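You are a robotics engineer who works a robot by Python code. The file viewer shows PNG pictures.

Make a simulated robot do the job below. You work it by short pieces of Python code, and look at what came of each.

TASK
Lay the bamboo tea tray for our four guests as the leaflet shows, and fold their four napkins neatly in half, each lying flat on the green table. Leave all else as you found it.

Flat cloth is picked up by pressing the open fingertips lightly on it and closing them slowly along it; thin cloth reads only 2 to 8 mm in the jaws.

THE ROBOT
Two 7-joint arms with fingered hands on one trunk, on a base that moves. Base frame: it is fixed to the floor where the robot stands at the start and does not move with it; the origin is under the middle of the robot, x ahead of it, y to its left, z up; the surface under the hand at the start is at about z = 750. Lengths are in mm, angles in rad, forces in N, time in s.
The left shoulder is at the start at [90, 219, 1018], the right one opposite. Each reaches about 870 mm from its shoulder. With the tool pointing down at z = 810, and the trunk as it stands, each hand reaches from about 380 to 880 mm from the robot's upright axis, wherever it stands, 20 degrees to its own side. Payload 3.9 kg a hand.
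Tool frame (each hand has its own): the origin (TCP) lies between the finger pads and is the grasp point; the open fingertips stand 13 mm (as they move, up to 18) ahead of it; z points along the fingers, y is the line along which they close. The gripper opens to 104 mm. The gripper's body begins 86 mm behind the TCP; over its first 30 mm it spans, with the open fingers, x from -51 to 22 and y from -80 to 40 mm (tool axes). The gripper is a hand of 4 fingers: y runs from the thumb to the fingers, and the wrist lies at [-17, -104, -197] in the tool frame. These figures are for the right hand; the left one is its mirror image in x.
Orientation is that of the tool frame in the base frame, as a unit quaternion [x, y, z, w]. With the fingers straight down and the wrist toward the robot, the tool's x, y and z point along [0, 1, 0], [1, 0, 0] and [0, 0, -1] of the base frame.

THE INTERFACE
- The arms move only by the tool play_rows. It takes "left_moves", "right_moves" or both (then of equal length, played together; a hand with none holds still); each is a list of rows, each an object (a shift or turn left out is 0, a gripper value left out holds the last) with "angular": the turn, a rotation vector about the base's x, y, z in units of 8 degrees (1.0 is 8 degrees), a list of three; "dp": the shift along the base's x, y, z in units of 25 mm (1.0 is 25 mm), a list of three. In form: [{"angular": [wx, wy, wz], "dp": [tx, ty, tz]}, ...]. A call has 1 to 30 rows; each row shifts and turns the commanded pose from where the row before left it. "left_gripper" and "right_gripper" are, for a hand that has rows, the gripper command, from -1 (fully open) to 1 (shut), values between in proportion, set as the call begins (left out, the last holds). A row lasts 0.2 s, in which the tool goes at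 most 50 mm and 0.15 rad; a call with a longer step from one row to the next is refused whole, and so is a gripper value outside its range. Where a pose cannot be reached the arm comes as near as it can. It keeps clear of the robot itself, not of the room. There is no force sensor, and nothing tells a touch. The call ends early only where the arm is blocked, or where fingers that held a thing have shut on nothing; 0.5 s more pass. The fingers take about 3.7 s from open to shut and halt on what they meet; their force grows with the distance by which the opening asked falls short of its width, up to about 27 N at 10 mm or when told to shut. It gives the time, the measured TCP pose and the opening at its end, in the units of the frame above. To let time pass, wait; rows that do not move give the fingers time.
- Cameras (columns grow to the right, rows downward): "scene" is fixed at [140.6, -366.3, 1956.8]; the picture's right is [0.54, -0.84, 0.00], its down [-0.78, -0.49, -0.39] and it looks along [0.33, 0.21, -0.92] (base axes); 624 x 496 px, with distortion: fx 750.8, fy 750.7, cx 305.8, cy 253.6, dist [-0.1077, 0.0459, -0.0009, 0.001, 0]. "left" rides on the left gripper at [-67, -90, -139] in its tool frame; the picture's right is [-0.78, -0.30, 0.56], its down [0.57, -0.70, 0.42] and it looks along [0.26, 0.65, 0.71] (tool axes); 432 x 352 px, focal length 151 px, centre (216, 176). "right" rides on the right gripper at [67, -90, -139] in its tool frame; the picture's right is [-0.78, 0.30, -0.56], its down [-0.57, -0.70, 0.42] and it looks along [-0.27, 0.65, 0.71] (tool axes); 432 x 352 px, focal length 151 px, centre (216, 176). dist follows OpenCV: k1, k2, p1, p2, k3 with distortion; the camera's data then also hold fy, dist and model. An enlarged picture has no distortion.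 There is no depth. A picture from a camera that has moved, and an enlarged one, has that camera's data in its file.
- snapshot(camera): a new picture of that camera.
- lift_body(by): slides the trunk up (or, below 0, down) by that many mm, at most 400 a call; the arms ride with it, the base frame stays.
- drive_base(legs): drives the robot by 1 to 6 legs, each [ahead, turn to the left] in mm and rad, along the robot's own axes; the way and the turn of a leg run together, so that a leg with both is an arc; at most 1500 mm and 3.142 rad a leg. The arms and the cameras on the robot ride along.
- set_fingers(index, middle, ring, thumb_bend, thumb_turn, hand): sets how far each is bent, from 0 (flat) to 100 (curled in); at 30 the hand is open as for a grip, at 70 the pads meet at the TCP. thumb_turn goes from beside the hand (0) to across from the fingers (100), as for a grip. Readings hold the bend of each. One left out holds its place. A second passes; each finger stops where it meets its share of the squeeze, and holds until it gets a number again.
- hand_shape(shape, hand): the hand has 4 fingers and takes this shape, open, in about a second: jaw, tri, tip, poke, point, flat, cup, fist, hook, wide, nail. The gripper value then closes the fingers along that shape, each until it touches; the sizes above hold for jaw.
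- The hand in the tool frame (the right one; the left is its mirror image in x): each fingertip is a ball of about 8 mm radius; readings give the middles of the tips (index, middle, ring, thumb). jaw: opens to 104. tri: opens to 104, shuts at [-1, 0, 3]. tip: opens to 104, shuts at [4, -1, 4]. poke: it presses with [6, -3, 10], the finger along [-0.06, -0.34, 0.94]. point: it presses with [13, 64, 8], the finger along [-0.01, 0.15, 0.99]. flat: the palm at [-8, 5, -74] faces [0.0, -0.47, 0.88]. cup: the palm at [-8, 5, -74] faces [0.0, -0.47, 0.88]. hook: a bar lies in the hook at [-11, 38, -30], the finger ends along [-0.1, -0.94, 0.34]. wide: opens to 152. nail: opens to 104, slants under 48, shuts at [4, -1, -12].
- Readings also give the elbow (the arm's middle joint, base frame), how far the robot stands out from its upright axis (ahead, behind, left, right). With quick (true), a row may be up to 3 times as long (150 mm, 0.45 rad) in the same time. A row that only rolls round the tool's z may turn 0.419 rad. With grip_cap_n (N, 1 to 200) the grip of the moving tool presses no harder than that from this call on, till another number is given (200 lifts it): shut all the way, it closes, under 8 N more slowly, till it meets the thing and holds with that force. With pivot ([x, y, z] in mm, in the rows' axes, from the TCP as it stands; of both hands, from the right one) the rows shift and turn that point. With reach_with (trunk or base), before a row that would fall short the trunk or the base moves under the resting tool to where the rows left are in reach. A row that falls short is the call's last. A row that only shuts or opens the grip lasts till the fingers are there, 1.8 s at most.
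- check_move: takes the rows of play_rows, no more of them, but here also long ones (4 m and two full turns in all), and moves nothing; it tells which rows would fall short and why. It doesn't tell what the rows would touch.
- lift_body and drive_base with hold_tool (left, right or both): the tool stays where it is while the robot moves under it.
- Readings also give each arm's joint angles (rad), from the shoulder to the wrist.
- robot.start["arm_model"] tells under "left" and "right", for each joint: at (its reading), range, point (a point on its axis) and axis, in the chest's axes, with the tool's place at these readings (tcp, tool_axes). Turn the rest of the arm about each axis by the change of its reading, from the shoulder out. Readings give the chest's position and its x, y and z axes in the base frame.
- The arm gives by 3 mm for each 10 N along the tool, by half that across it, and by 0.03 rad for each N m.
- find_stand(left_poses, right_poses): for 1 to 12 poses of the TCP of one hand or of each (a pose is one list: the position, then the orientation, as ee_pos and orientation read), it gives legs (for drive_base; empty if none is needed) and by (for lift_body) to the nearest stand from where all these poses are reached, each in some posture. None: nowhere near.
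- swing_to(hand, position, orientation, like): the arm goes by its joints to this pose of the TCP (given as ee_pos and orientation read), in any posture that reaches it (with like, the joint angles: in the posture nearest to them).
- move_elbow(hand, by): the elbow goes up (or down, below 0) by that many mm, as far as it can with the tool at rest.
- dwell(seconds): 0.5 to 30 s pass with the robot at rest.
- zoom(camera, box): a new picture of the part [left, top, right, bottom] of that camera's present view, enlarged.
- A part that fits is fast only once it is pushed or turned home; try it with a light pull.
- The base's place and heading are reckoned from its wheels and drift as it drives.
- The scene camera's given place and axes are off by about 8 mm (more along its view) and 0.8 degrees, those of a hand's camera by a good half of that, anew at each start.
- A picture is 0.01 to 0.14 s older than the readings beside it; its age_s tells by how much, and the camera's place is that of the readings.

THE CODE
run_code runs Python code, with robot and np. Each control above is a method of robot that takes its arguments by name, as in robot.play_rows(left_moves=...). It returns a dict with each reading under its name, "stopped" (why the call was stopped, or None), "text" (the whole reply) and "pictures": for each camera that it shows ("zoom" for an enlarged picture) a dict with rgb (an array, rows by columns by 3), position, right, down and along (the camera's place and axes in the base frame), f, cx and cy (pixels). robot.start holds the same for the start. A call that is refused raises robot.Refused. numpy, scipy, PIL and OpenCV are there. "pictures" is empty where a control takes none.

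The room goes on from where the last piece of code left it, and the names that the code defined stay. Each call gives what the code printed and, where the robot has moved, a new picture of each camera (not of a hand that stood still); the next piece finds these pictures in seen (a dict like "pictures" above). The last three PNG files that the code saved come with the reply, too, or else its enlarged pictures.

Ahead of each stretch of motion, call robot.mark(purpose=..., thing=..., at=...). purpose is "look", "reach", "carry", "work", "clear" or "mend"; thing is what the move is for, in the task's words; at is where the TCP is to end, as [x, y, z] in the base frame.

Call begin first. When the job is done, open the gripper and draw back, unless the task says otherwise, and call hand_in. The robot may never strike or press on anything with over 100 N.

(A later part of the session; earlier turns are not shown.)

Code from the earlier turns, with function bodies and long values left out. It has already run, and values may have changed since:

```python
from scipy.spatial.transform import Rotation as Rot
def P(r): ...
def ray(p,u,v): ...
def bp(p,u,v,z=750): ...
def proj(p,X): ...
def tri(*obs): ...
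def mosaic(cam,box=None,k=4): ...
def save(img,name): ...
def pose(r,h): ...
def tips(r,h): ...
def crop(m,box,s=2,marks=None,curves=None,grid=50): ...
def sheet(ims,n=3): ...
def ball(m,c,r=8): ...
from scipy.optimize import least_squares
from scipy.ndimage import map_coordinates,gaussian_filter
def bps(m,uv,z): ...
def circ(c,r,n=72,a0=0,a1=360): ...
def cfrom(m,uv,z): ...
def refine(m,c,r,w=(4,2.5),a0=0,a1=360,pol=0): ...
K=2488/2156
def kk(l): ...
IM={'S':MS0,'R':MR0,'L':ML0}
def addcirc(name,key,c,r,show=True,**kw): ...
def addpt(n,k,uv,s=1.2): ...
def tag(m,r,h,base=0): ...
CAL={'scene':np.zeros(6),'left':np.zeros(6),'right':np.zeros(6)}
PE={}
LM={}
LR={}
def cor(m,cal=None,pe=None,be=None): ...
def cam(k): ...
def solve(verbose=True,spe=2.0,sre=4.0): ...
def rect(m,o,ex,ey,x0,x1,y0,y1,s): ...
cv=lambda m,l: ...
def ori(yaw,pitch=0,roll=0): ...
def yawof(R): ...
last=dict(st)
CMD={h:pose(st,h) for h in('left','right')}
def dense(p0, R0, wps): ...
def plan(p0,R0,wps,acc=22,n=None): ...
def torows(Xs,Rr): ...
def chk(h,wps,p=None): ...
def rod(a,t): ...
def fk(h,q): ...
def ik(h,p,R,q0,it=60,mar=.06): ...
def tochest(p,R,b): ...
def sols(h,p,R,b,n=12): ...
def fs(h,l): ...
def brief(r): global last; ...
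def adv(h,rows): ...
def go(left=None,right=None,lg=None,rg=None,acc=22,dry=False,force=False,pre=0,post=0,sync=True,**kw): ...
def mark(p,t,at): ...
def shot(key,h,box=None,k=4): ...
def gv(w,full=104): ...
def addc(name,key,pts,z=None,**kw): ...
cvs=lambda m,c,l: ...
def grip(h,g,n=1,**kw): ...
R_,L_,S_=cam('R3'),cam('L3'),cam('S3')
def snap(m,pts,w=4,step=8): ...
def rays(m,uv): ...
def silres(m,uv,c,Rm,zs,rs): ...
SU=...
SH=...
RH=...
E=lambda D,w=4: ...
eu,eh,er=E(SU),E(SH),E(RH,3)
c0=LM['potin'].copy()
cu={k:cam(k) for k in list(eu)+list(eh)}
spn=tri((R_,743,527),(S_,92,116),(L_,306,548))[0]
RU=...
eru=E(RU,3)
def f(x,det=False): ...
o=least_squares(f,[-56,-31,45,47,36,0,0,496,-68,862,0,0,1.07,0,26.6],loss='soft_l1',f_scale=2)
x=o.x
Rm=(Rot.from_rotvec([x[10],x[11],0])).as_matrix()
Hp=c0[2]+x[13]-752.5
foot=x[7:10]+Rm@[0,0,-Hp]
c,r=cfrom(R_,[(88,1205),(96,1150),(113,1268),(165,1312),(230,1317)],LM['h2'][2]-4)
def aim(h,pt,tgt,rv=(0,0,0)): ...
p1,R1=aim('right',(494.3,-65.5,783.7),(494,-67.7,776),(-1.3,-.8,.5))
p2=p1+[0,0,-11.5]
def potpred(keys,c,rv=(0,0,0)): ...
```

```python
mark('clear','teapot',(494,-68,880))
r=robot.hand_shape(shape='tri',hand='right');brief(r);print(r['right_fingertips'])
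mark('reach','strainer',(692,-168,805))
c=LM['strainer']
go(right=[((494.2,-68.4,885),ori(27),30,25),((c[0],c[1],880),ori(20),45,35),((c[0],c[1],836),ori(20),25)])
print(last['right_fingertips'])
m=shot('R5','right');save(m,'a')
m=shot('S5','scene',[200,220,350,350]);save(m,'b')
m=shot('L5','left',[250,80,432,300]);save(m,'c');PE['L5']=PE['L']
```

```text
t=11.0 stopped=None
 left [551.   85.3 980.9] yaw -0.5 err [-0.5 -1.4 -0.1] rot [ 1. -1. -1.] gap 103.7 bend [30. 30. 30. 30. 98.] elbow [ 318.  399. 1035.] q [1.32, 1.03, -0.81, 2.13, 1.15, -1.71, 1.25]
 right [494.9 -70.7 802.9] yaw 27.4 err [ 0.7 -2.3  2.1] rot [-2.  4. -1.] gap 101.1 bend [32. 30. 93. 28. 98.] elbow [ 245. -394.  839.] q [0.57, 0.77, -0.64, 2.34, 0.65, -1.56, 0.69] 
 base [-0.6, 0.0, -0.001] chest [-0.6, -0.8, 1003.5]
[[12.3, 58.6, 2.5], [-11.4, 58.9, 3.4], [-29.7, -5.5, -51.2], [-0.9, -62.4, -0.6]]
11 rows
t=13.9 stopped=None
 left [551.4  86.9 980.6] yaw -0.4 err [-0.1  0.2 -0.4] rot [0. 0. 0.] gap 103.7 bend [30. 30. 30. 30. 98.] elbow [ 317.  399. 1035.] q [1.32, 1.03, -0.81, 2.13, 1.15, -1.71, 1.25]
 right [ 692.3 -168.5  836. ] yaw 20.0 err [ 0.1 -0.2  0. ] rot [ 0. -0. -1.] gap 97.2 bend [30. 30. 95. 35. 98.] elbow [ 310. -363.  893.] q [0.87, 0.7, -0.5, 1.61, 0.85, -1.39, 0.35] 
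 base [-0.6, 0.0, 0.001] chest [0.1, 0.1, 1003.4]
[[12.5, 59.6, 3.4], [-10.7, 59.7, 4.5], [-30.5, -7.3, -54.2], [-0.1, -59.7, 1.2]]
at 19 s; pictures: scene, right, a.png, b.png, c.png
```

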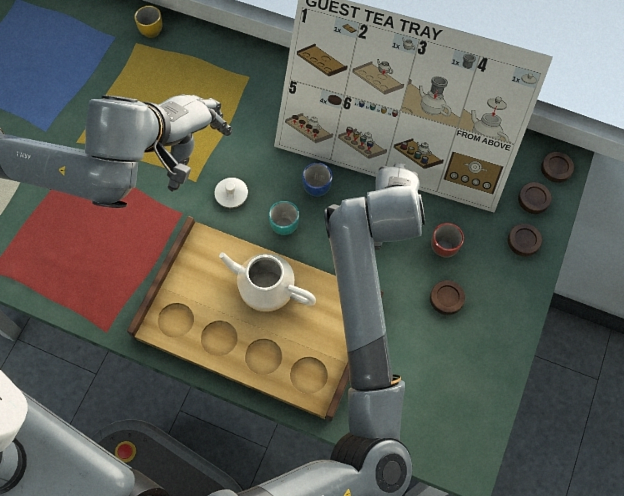

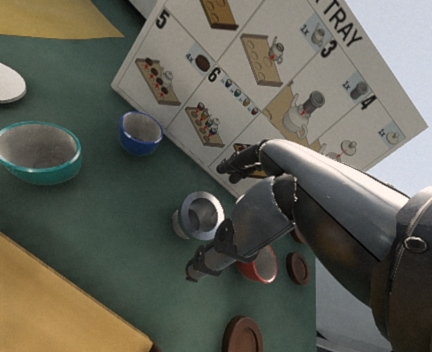

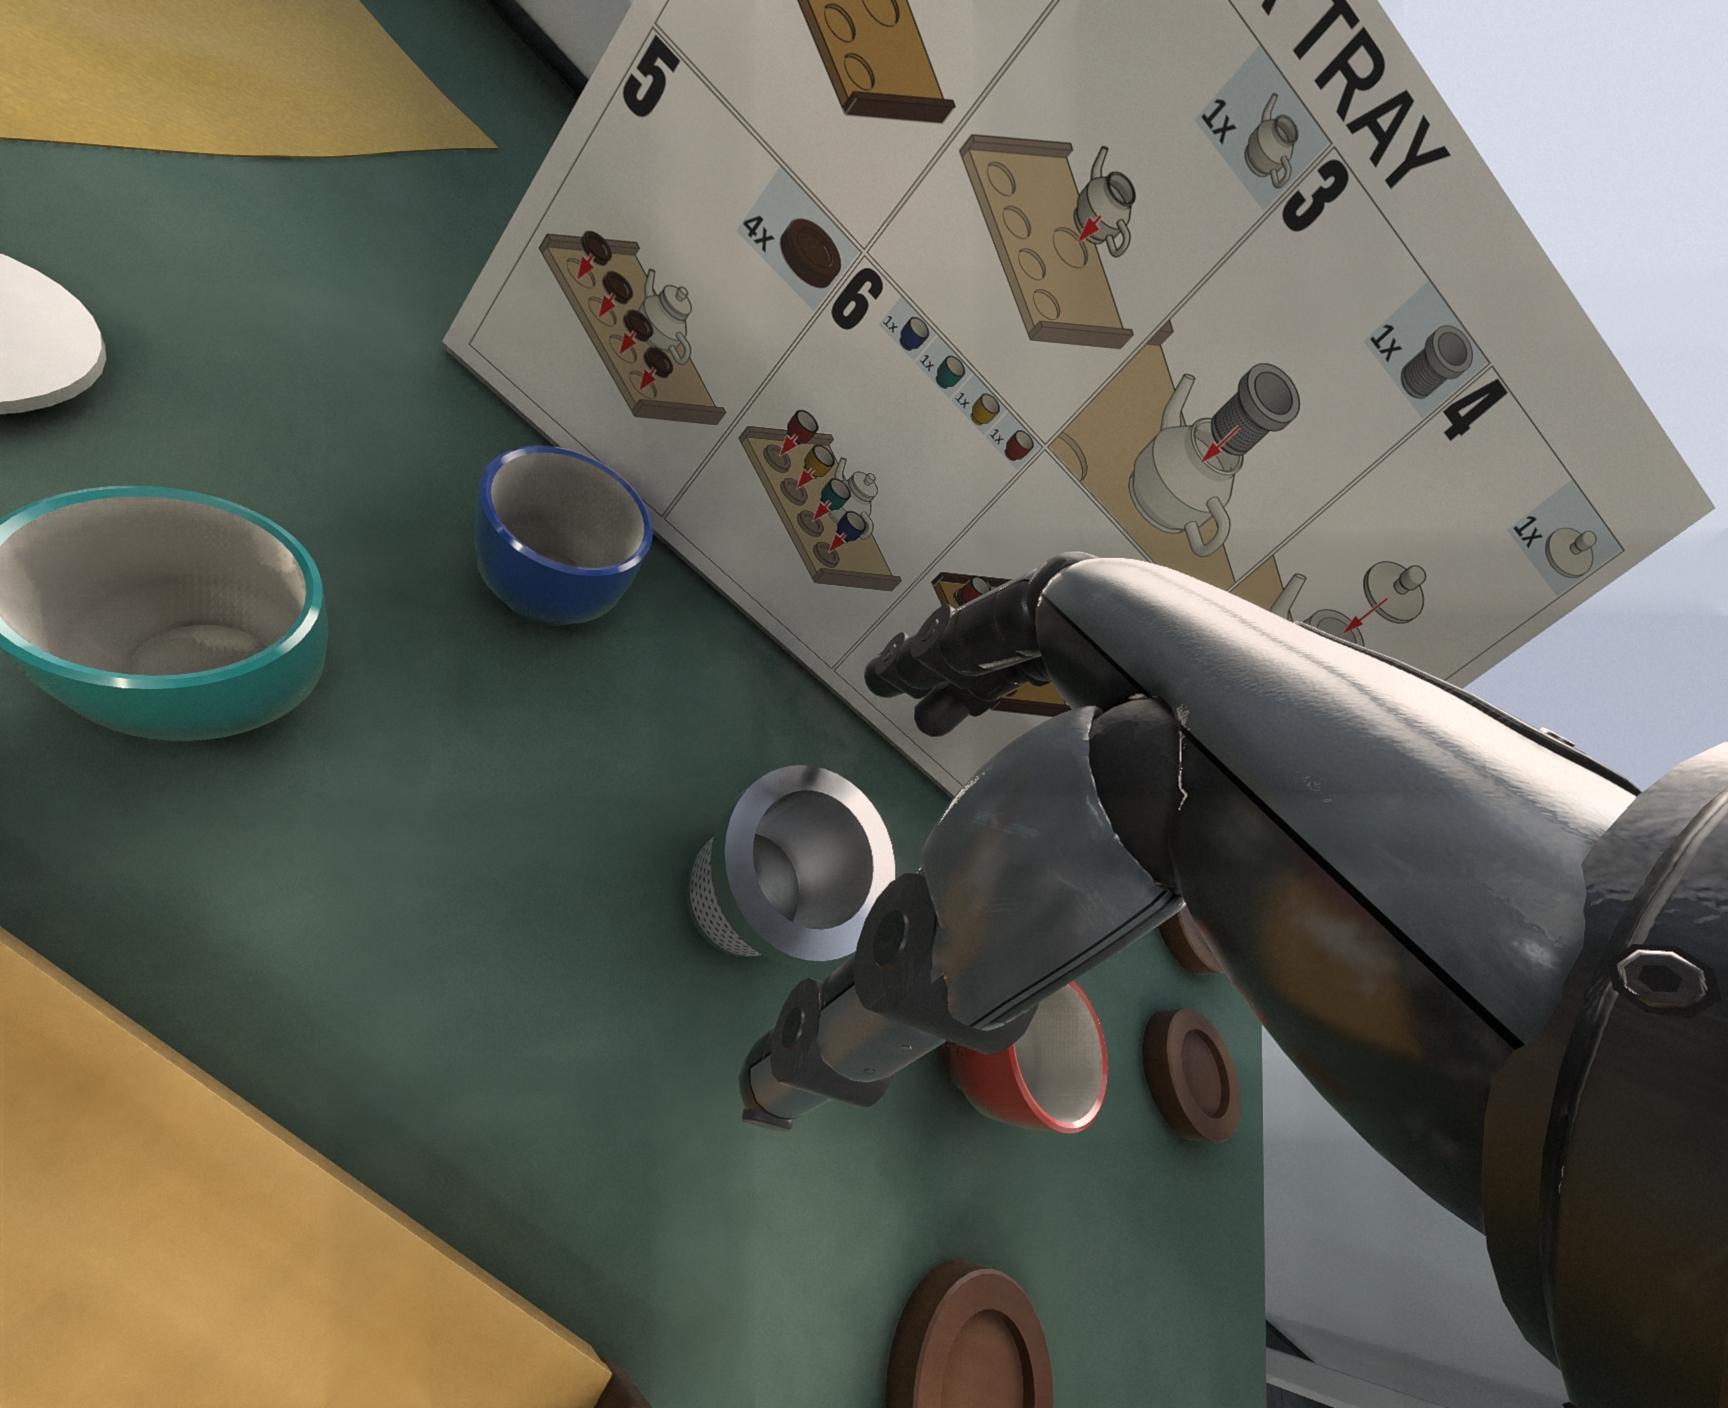

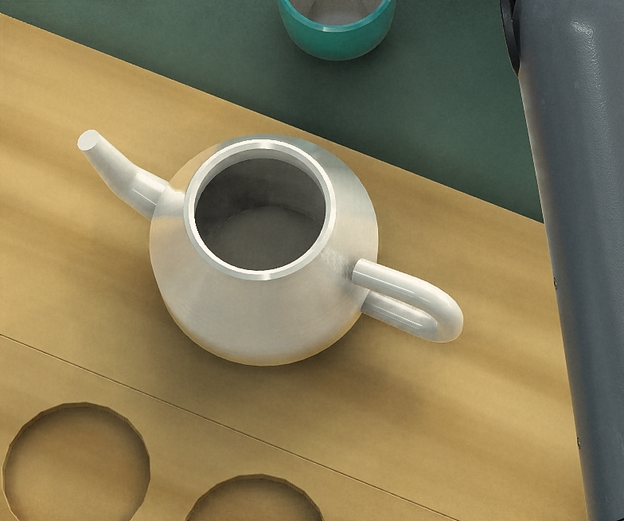

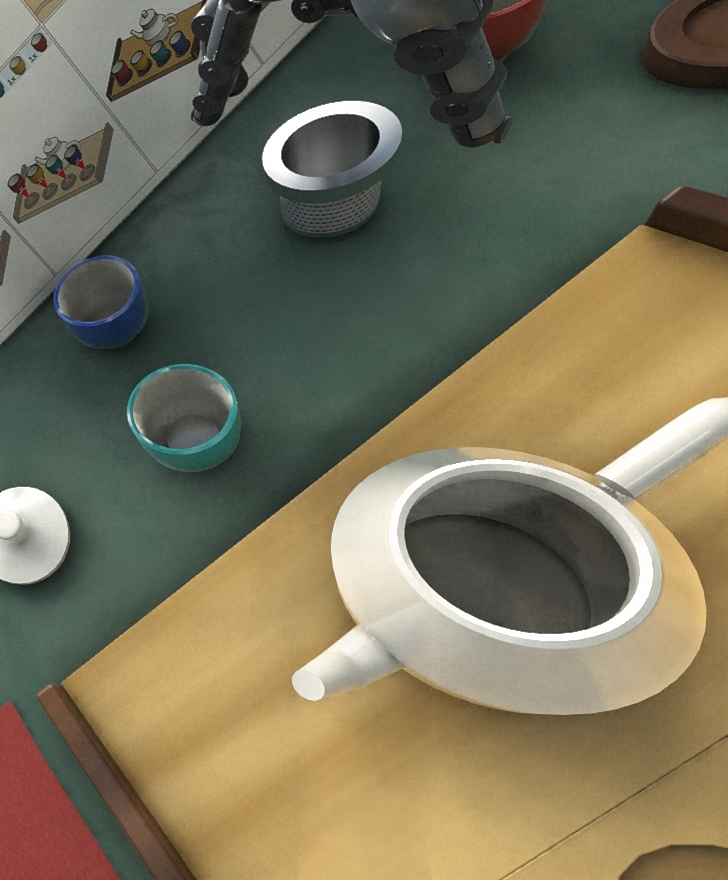

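```python
ims=[]
def auto(name,key,w=(8,3,2),add=True,**kw):
    """refit a known circle in picture key starting from the prediction"""
    m=IM[key];uv=proj(cam(key),circ(LM[name],LR[name],24));c,r=cfrom(m,uv,LM[name][2])
    addcirc(name,key,c,r,w=w,**kw)
addc('strainer','R5',[(725,845),(755,783),(806,765),(870,797),(895,860),(750,925),(815,961)],w=(2,2))
addc('strainer_in','R5',[(752,850),(772,803),(806,790),(855,815),(874,862),(860,912),(815,930),(770,905)])
addc('blue','R5',[(479,485),(530,446),(610,468),(652,535),(600,575),(510,543)])
addc('teal','R5',[(5,520),(130,486),(260,516),(323,590),(270,663),(130,688),(15,650)])
for n,uv in dict(lfBL=(443,342),lfTR=(1715,508),g26=(865,254),g37=(1046,447),yelFR=(498,148)).items(): addpt(n,'R5',uv,1.2)
solve(False);print(PE['R5'],LM['strainer'],LM['strainer_in'],CAL)
S_,L_=cam('S5'),cam('L5')
def fitc(m,pts,z,**kw):
    c,r=cfrom(m,pts,z);kw.setdefault('w',(2.5,2));c,r,e=refine(m,c,r,**kw);return c,r
def two(l):
    X,e=tri(*[(m,*proj(m,c)) for m,(c,r) in l]);return X,e,[round(r*np.linalg.norm(X-m['position'])/np.linalg.norm(c-m['position']),2) for m,(c,r) in l]
a=fitc(S_,[(193,210),(261,146),(329,208),(262,271)],845,pol=1);b=fitc(L_,[(404,535),(430,483),(500,469),(600,500),(640,575),(560,634),(460,606)],845,pol=1)
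PR,e,rr=two([(S_,a),(L_,b)]);print('rim',PR,e,rr)
sp=tri((S_,88,140),(L_,308,686));print(sp,sp[0]-PR,np.degrees(np.arctan2(*(sp[0]-PR)[1::-1])))
print('h2',refine(S_,LM['h2'],30.3),LM['h2'])
save(potpred(['L5','S5'],PR),'a');save(sheet(ims,4),'b')
```

```text
strainer R5 [ 689.5 -170.3  807.8] 31.09 0.04
strainer_in R5 [ 689.3 -170.2  807.9] 22.06 0.07
blue R5 [705.8 -28.2 800.3] 26.77 0.13
teal R5 [607.3 -19.4 800.4] 26.85 0.04
[-0.4 -0.2 -1.4  0.7 -1.1  2.6] [ 692.5 -168.3  808.1] [ 692.4 -168.2  808.1] {'scene': array([-1.5, -0.8,  5.9,  8.5,  1.8,  5. ]), 'left': array([-1.1, -5.7, -3.1,  2.2,  0. , -3.8]), 'right': array([ 1.6, -2.8,  8.2, -2.1, -4.4, -1.2])}
rim [491.5 -65.7 845.3] [0.2, 0.2] [np.float64(26.35), np.float64(26.3)]
(array([481.3,  11.5, 839.2]), [0.4, 0.4]) [-10.2  77.3  -6.1] 97.49417708128892
h2 (array([377.3, -46.6, 771.4]), np.float64(30.283511656686535), 0.09227699385437838) [377.5 -46.8 771.4]
at 19 s; pictures: a.png, b.png
```

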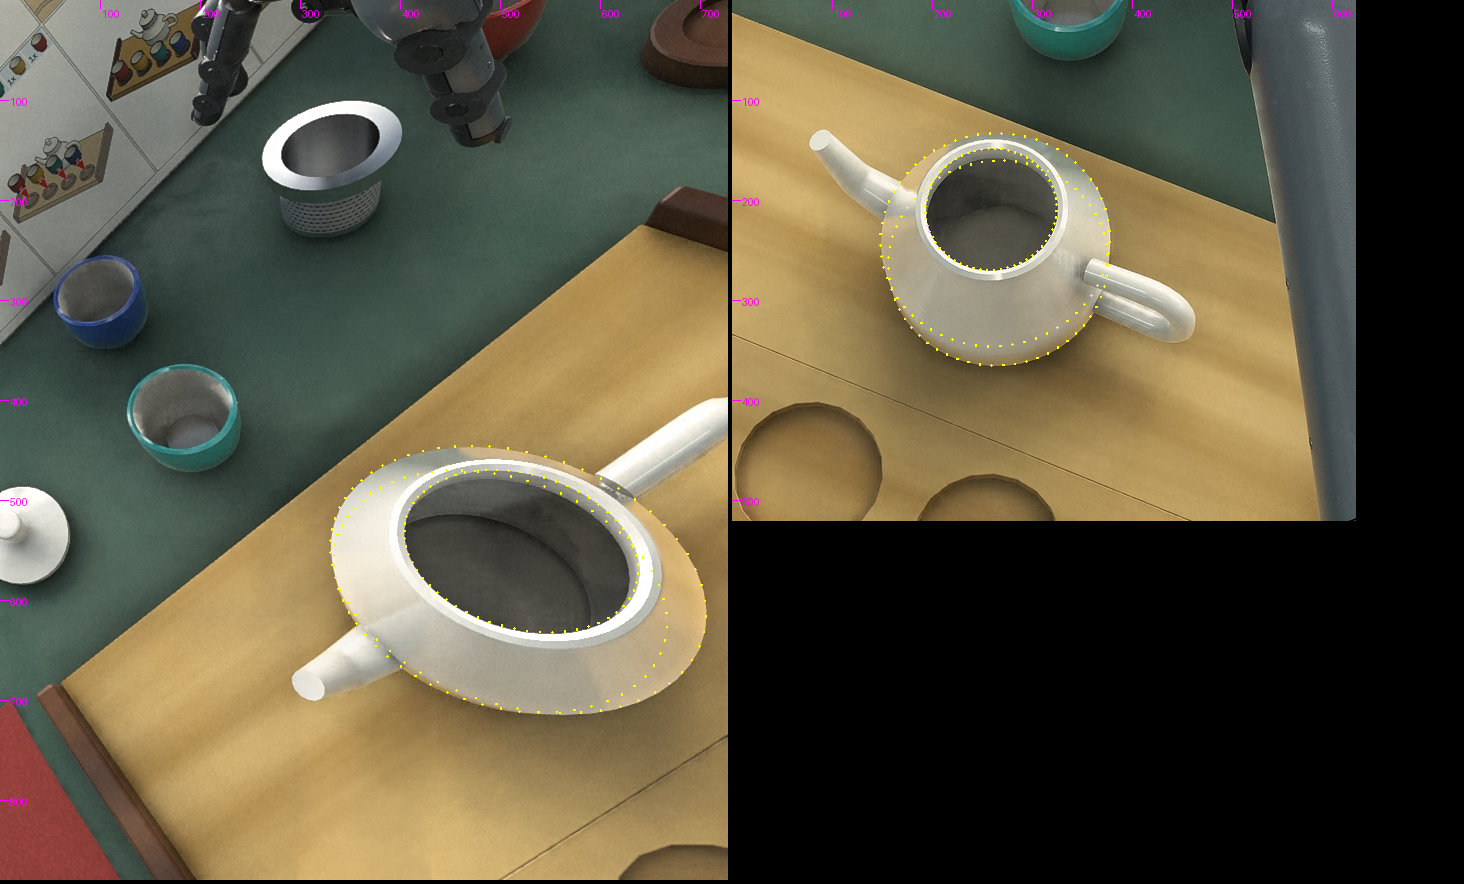

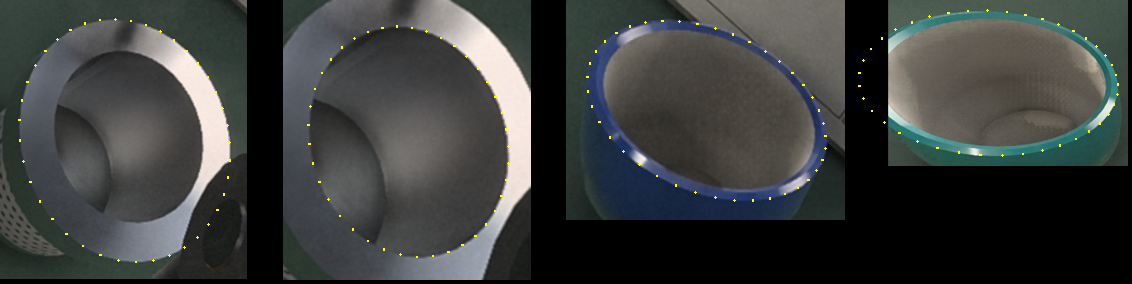

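```python
go(right=[((692.9,-168.0,807),ori(20),12)],rg=gv(76))
r=grip('right',gv(42),grip_cap_n=12)
m=shot('R6','right',[110,110,330,300]);save(m,'a')
```

```text
3 rows
t=21.8 stopped=None
 left [551.4  86.7 980.6] yaw -0.4 err [-0.1  0.  -0.4] rot [0. 0. 0.] gap 103.7 bend [30. 30. 30. 30. 98.] elbow [ 317.  399. 1035.] q [1.32, 1.03, -0.81, 2.13, 1.15, -1.71, 1.25]
 right [ 693.4 -168.8  806.5] yaw 20.1 err [ 0.5 -0.8 -0.5] rot [ 0. -3.  2.] gap 76.3 bend [41. 40. 95. 42. 99.] elbow [ 304. -363.  880.] q [0.83, 0.69, -0.52, 1.6, 0.82, -1.33, 0.34] 
 base [-0.6, 0.0, 0.001] chest [0.1, 0.0, 1003.4]
t=23.1 stopped=None
 left [551.4  86.8 980.6] yaw -0.4 err [-0.1  0.1 -0.4] rot [0. 0. 0.] gap 103.7 bend [30. 30. 30. 30. 98.] elbow [ 317.  399. 1035.] q [1.32, 1.03, -0.81, 2.13, 1.15, -1.71, 1.25]
 right [ 693.3 -168.8  806.4] yaw 20.1 err [ 0.4 -0.8 -0.6] rot [0. 0. 2.] gap 51.1 bend [ 50.  51.  99.  51. 100.] elbow [ 304. -363.  880.] q [0.83, 0.69, -0.52, 1.6, 0.82, -1.33, 0.34] 
 base [-0.6, 0.0, 0.001] chest [0.1, 0.0, 1003.3]
right tips [[8.8, 33.8, 4.1], [-11.8, 32.2, 3.7], [-29.9, -7.1, -60.1], [-0.1, -35.3, 3.5]]
at 23 s; pictures: scene, right, a.png
```

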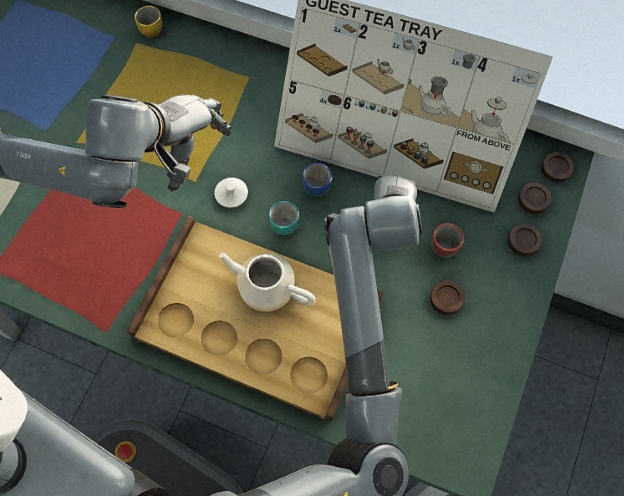

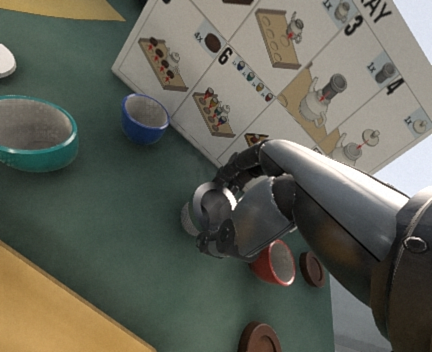

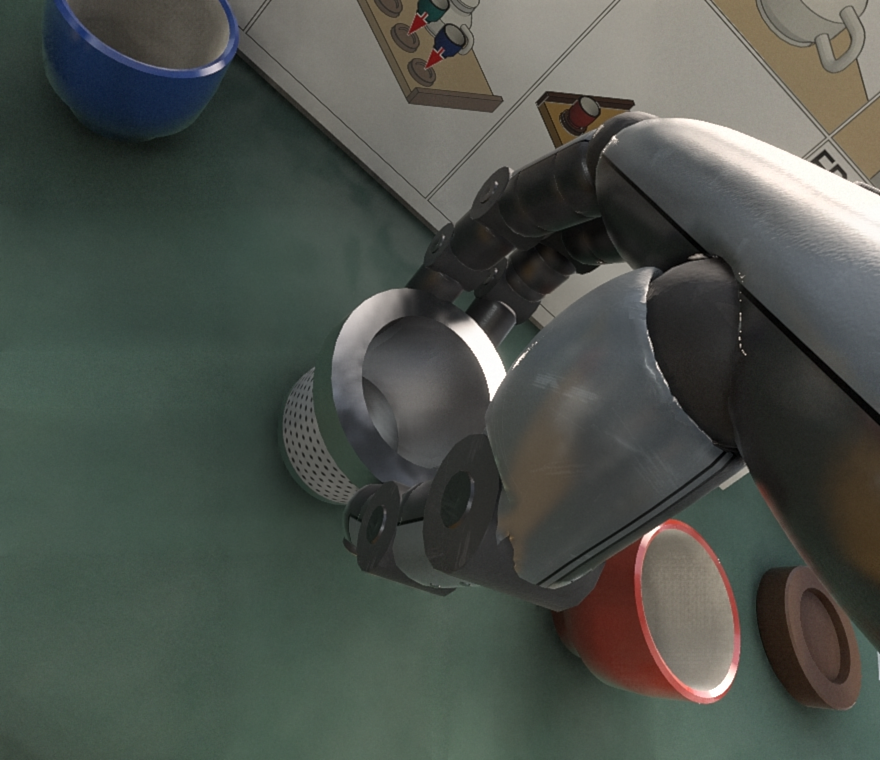

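```python
mark('carry','strainer',(491.5,-65.7,854))
go(right=[((692.9,-168,920),ori(20),30,60),((491.8,-65.8,920),ori(20),40,15),((491.8,-65.8,909),ori(20),10)],acc=18)
print(last['right_fingertips'])
for k,h,b in(('R7','right',[110,110,330,300]),('L7','left',[250,110,432,300])): shot(k,h,b)
PE['L7']=PE['L'];PE['R7']=PE['R3']
def over(keys,circles,s=1):
    out=[]
    for k in keys:
        m=cam(k);out.append(crop(m,[0,0,m['rgb'].shape[1],m['rgb'].shape[0]],s,curves=[proj(m,circ(c,r,50)) for c,r in circles],grid=100))
    return sheet(out)
c=np.array([491.5,-65.7,912])
save(over(['R7','L7'],[(PR,26.3),(c,30.1),(c,21.2),(c-[0,0,55],23)]),'a')
```

```text
12 rows
t=26.0 stopped=None
 left [551.4  86.7 980.6] yaw -0.4 err [-0.1  0.  -0.4] rot [0. 0. 0.] gap 103.7 bend [30. 30. 30. 30. 98.] elbow [ 317.  399. 1035.] q [1.32, 1.03, -0.81, 2.13, 1.15, -1.71, 1.25]
 right [491.5 -66.2 908.5] yaw 20.1 err [-0.3 -0.4 -0.5] rot [-0. -0.  2.] gap 51.0 bend [ 50.  51. 100.  51. 100.] elbow [ 299. -381.  895.] q [0.84, 0.78, -0.54, 2.36, 0.89, -1.79, 0.91] 
 base [-0.6, 0.0, 0.001] chest [0.1, -0.1, 1003.7]
[[8.8, 33.8, 4.1], [-11.8, 32.2, 3.7], [-29.5, -4.1, -64.3], [-0.1, -35.3, 3.5]]
at 26 s; pictures: scene, right, a.png
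```

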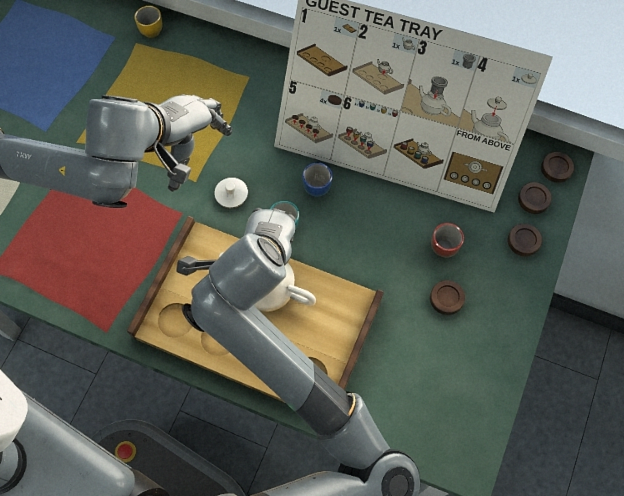

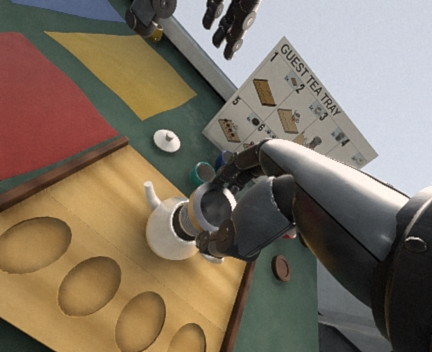

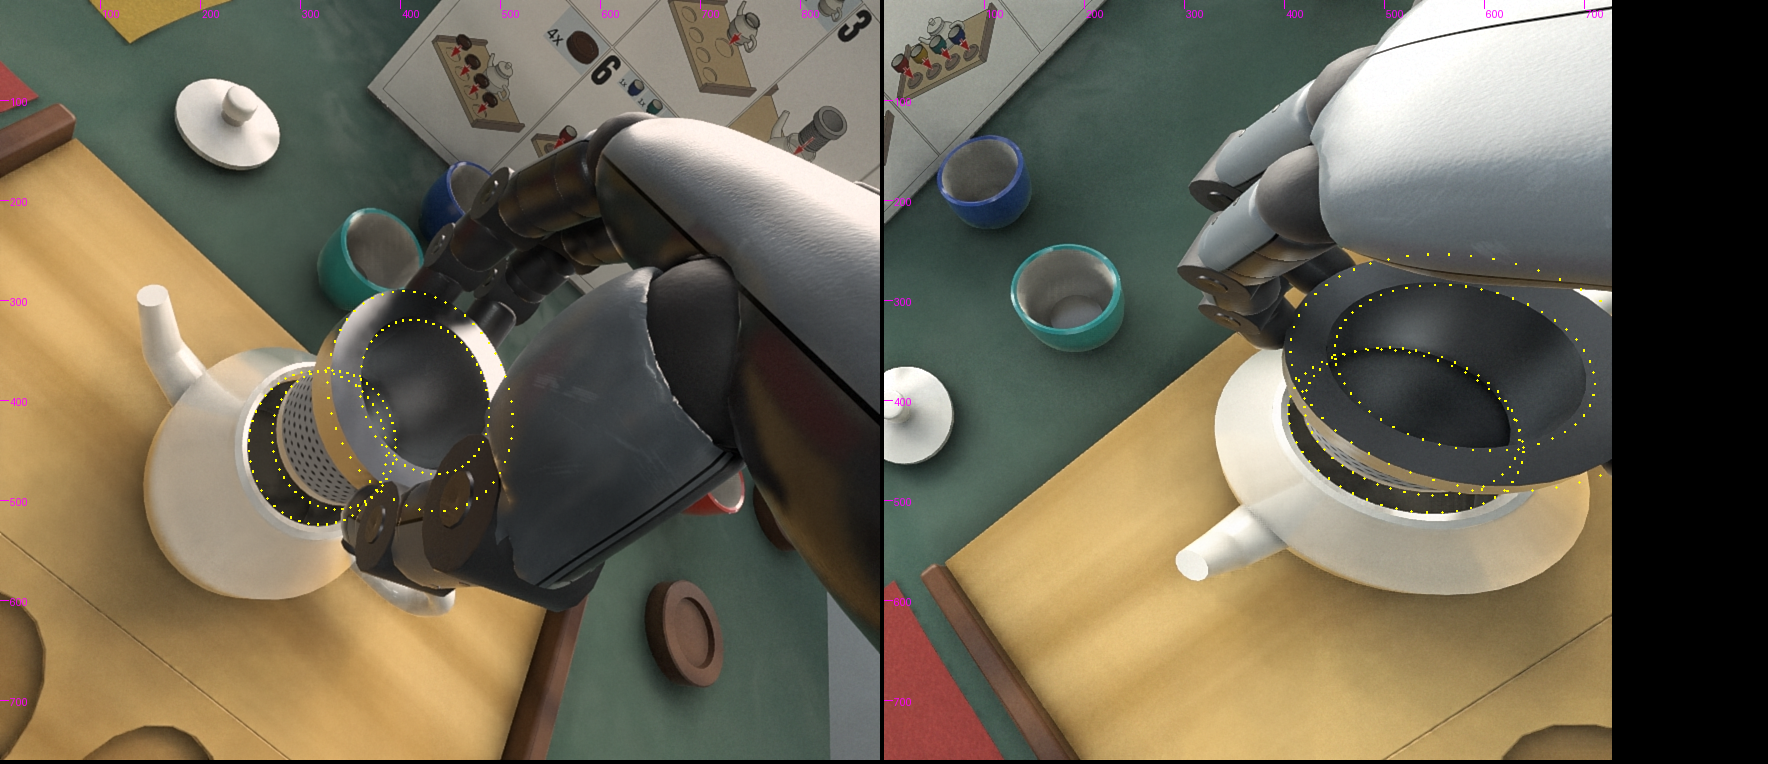

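```python
go(right=[((491.5,-65.6,875),ori(20),12),((491.5,-65.6,853.3),ori(20),7)])
print(last['right_fingertips'])
for k,h,b in(('R8','right',[110,110,330,300]),('L8','left',[250,110,432,300])): shot(k,h,b)
PE['L8']=PE['L'];PE['R8']=PE['R3']
c=PR+[0,0,10]
save(over(['R8','L8'],[(PR,30),(c,30.1),(c,21.2)]),'a')
```

```text
6 rows
t=27.6 stopped=None
 left [551.3  86.8 980.7] yaw -0.4 err [-0.2  0.1 -0.3] rot [0. 0. 0.] gap 103.7 bend [30. 30. 30. 30. 98.] elbow [ 317.  399. 1035.] q [1.32, 1.03, -0.81, 2.13, 1.15, -1.71, 1.25]
 right [491.2 -65.9 853.4] yaw 20.1 err [-0.3 -0.3  0.1] rot [-0. -0.  2.] gap 51.0 bend [ 50.  51. 100.  51. 100.] elbow [ 274. -393.  871.] q [0.72, 0.8, -0.63, 2.38, 0.75, -1.68, 0.9] 
 base [-0.6, 0.0, 0.001] chest [-0.0, 0.0, 1003.7]
[[8.8, 33.8, 4.1], [-11.8, 32.2, 3.7], [-29.5, -4.1, -64.3], [-0.1, -35.3, 3.5]]
at 28 s; pictures: scene, right, a.png
```

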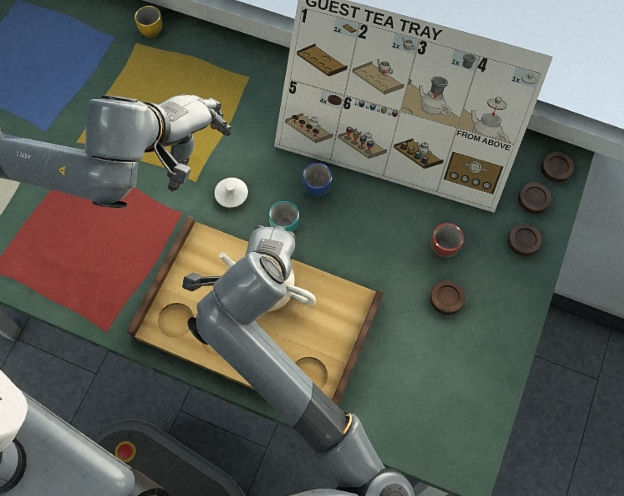

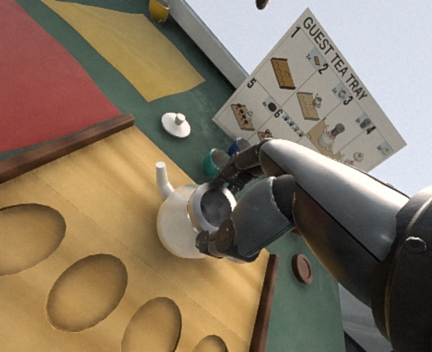

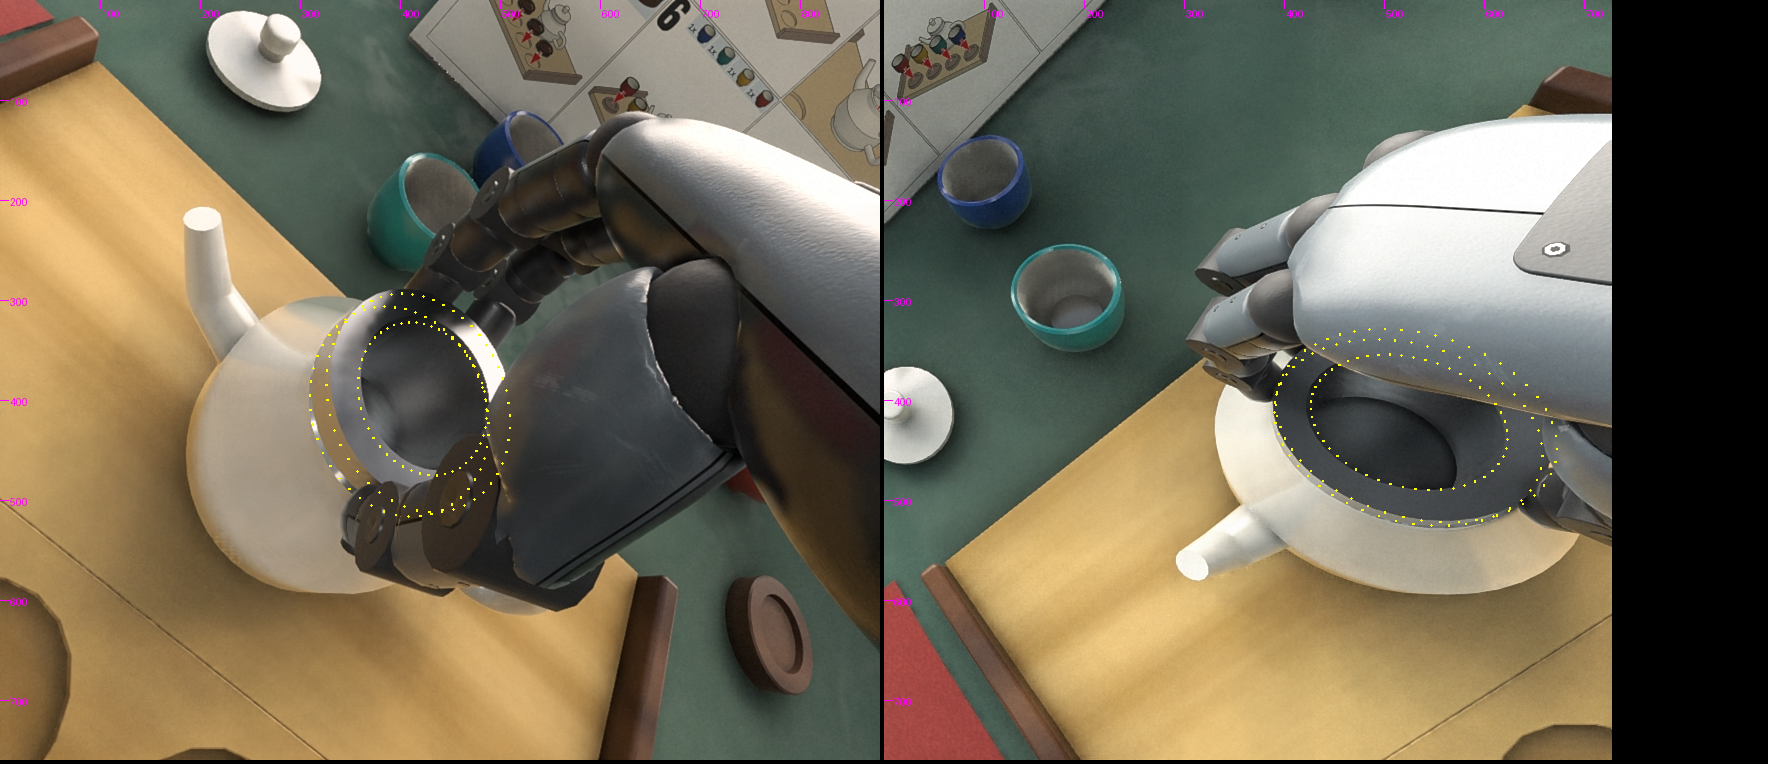

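```python
print(tri((cam('R3'),793,435),(cam('S'),*(np.array([802,649])*K)),(cam('L'),1008,845),(cam('R8'),282,29)),LM['lid'])
c=LM['lid']
l=[(c,30),(c-[0,0,4],30),(c+[0,0,23],8.5),(c+[0,0,12],9),(c+[0,0,4],7)]
m=cam('R8');a=crop(m,[190,0,340,130],5,curves=[proj(m,circ(cc,r,30)) for cc,r in l])
m=cam('R3');b=crop(m,[695,405,845,535],5,curves=[proj(m,circ(cc,r,30)) for cc,r in l])
save(sheet([a,b]),'a')
s=LM['s1']
go(right=[((491.5,-65.6,895),ori(20),25,20),((s[0],s[1],880),ori(10),45,40),((s[0],s[1],800),ori(10),30)],left=[((c[0],c[1],860),ori(-15),40,40),((c[0],c[1],812),ori(-15),25)],dry=True)
chk('left',[((c[0],c[1],785),ori(-15)),((c[0],c[1],900),ori(-15)),((491,-66,900),ori(-15)),((491,-66,875),ori(-15))]);
```

```text
(array([613.6,  92.4, 786.6]), [0.1, 0.9, 0.9, 0.4]) [614.4  92.7 764.9]
13 rows: every row is in reach
left hand would fall short: row 3, 4 (row 3: the arm would meet the other arm; short by 50.0 mm and 0.0 rad; the last pose is in reach with the trunk moved by -100.0 mm; with reach_with the robot looks for a place from which the rows are in reach)
left fingertips at the last pose, as now bent (base frame): [[545.0, -93.0, 872.0], [551.0, -71.0, 871.0], [558.0, -48.0, 875.0], [433.0, -50.0, 874.0]]
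at 28 s; pictures: scene, a.png
```

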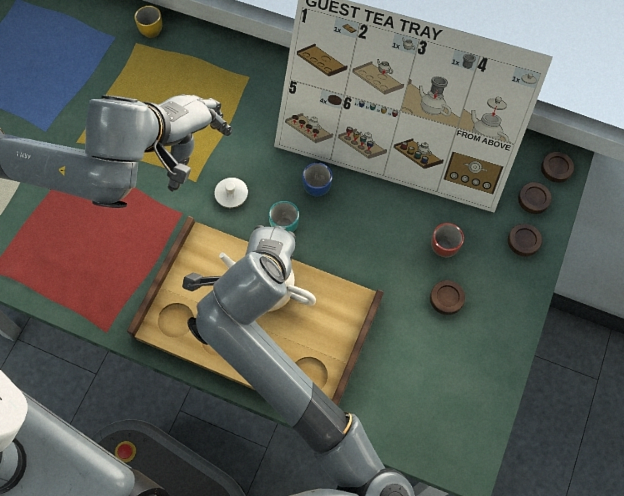

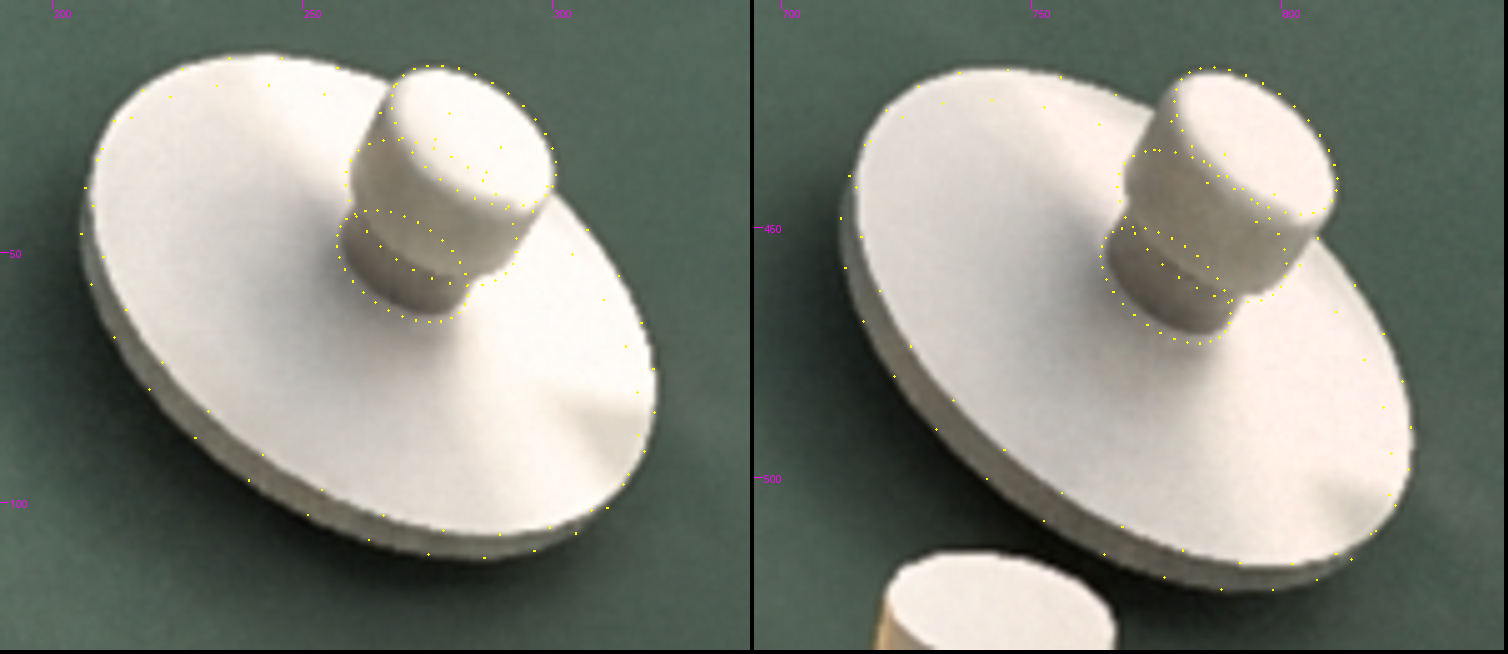

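```python
mark('clear','strainer',(491.5,-65.6,895))
r=grip('right',gv(74))
mark('reach','lid',(c[0],c[1],783))
r=robot.hand_shape(shape='tri',hand='left');brief(r)
go(right=[((491.5,-65.6,895),ori(20),25,20),((s[0],s[1],880),ori(10),45,40),((s[0],s[1],800),ori(10),30)],left=[((c[0],c[1],860),ori(-15),40,40),((c[0],c[1],812),ori(-15),25)],lg=gv(42))
print(last['left_fingertips'],last['right_fingertips'])
m=shot('L9','left');save(m,'a')
m=shot('R9','right');save(m,'b')
m=shot('S9','scene',[200,220,350,350]);save(m,'c')
```

```text
t=28.9 stopped=None
 left [551.4  86.8 980.6] yaw -0.4 err [-0.1  0.1 -0.4] rot [0. 0. 0.] gap 103.7 bend [30. 30. 30. 30. 98.] elbow [ 317.  399. 1035.] q [1.32, 1.03, -0.81, 2.13, 1.15, -1.71, 1.25]
 right [491.4 -66.  853.2] yaw 20.1 err [-0.1 -0.4 -0.1] rot [-0. -0.  2.] gap 74.2 bend [42. 42. 96. 41. 99.] elbow [ 274. -393.  871.] q [0.72, 0.8, -0.63, 2.37, 0.75, -1.68, 0.9] 
 base [-0.6, 0.0, 0.001] chest [0.1, 0.0, 1003.7]
right tips [[11.3, 44.3, 3.5], [-11.2, 45.1, 4.0], [-30.2, -7.0, -56.2], [-0.3, -45.9, 3.2]]
t=29.8 stopped=None
 left [551.4  86.8 980.7] yaw -0.4 err [-0.1  0.1 -0.3] rot [0. 0. 0.] gap 103.8 bend [30. 30. 93. 30. 98.] elbow [ 317.  399. 1035.] q [1.32, 1.03, -0.81, 2.13, 1.15, -1.71, 1.25]
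 right [491.4 -66.  853.3] yaw 20.1 err [-0.1 -0.4  0. ] rot [-0. -0.  2.] gap 74.2 bend [42. 42. 95. 41. 99.] elbow [ 274. -393.  871.] q [0.72, 0.8, -0.63, 2.37, 0.75, -1.68, 0.9] 
 base [-0.6, 0.0, 0.001] chest [0.1, 0.0, 1003.7]
13 rows
t=33.1 stopped=None
 left [614.3  92.3 811.4] yaw -14.8 err [-0.1 -0.4 -0.6] rot [-0. -0.  4.] gap 42.0 bend [ 54.  54.  95.  54. 100.] elbow [302. 409. 958.] q [1.03, 0.99, -0.99, 1.98, 0.88, -1.24, 0.95]
 right [ 644.1 -331.2  799.4] yaw 10.0 err [ 0.  -0.5 -0.6] rot [-0.  0. -0.] gap 74.4 bend [42. 42. 95. 41. 99.] elbow [ 221. -442.  878.] q [0.52, 0.96, -0.27, 1.76, 0.92, -1.31, 0.31] 
 base [-0.6, 0.0, 0.001] chest [0.3, -0.0, 1004.1]
[[-9.8, 27.8, 3.5], [10.7, 28.9, 3.5], [29.7, -6.4, -53.3], [-0.4, -29.4, 3.5]] [[10.5, 44.8, 3.4], [-11.2, 45.1, 4.0], [-29.6, -6.7, -54.0], [-0.3, -45.9, 3.2]]
at 33 s; pictures: scene, right, left, a.png, b.png, c.png
```

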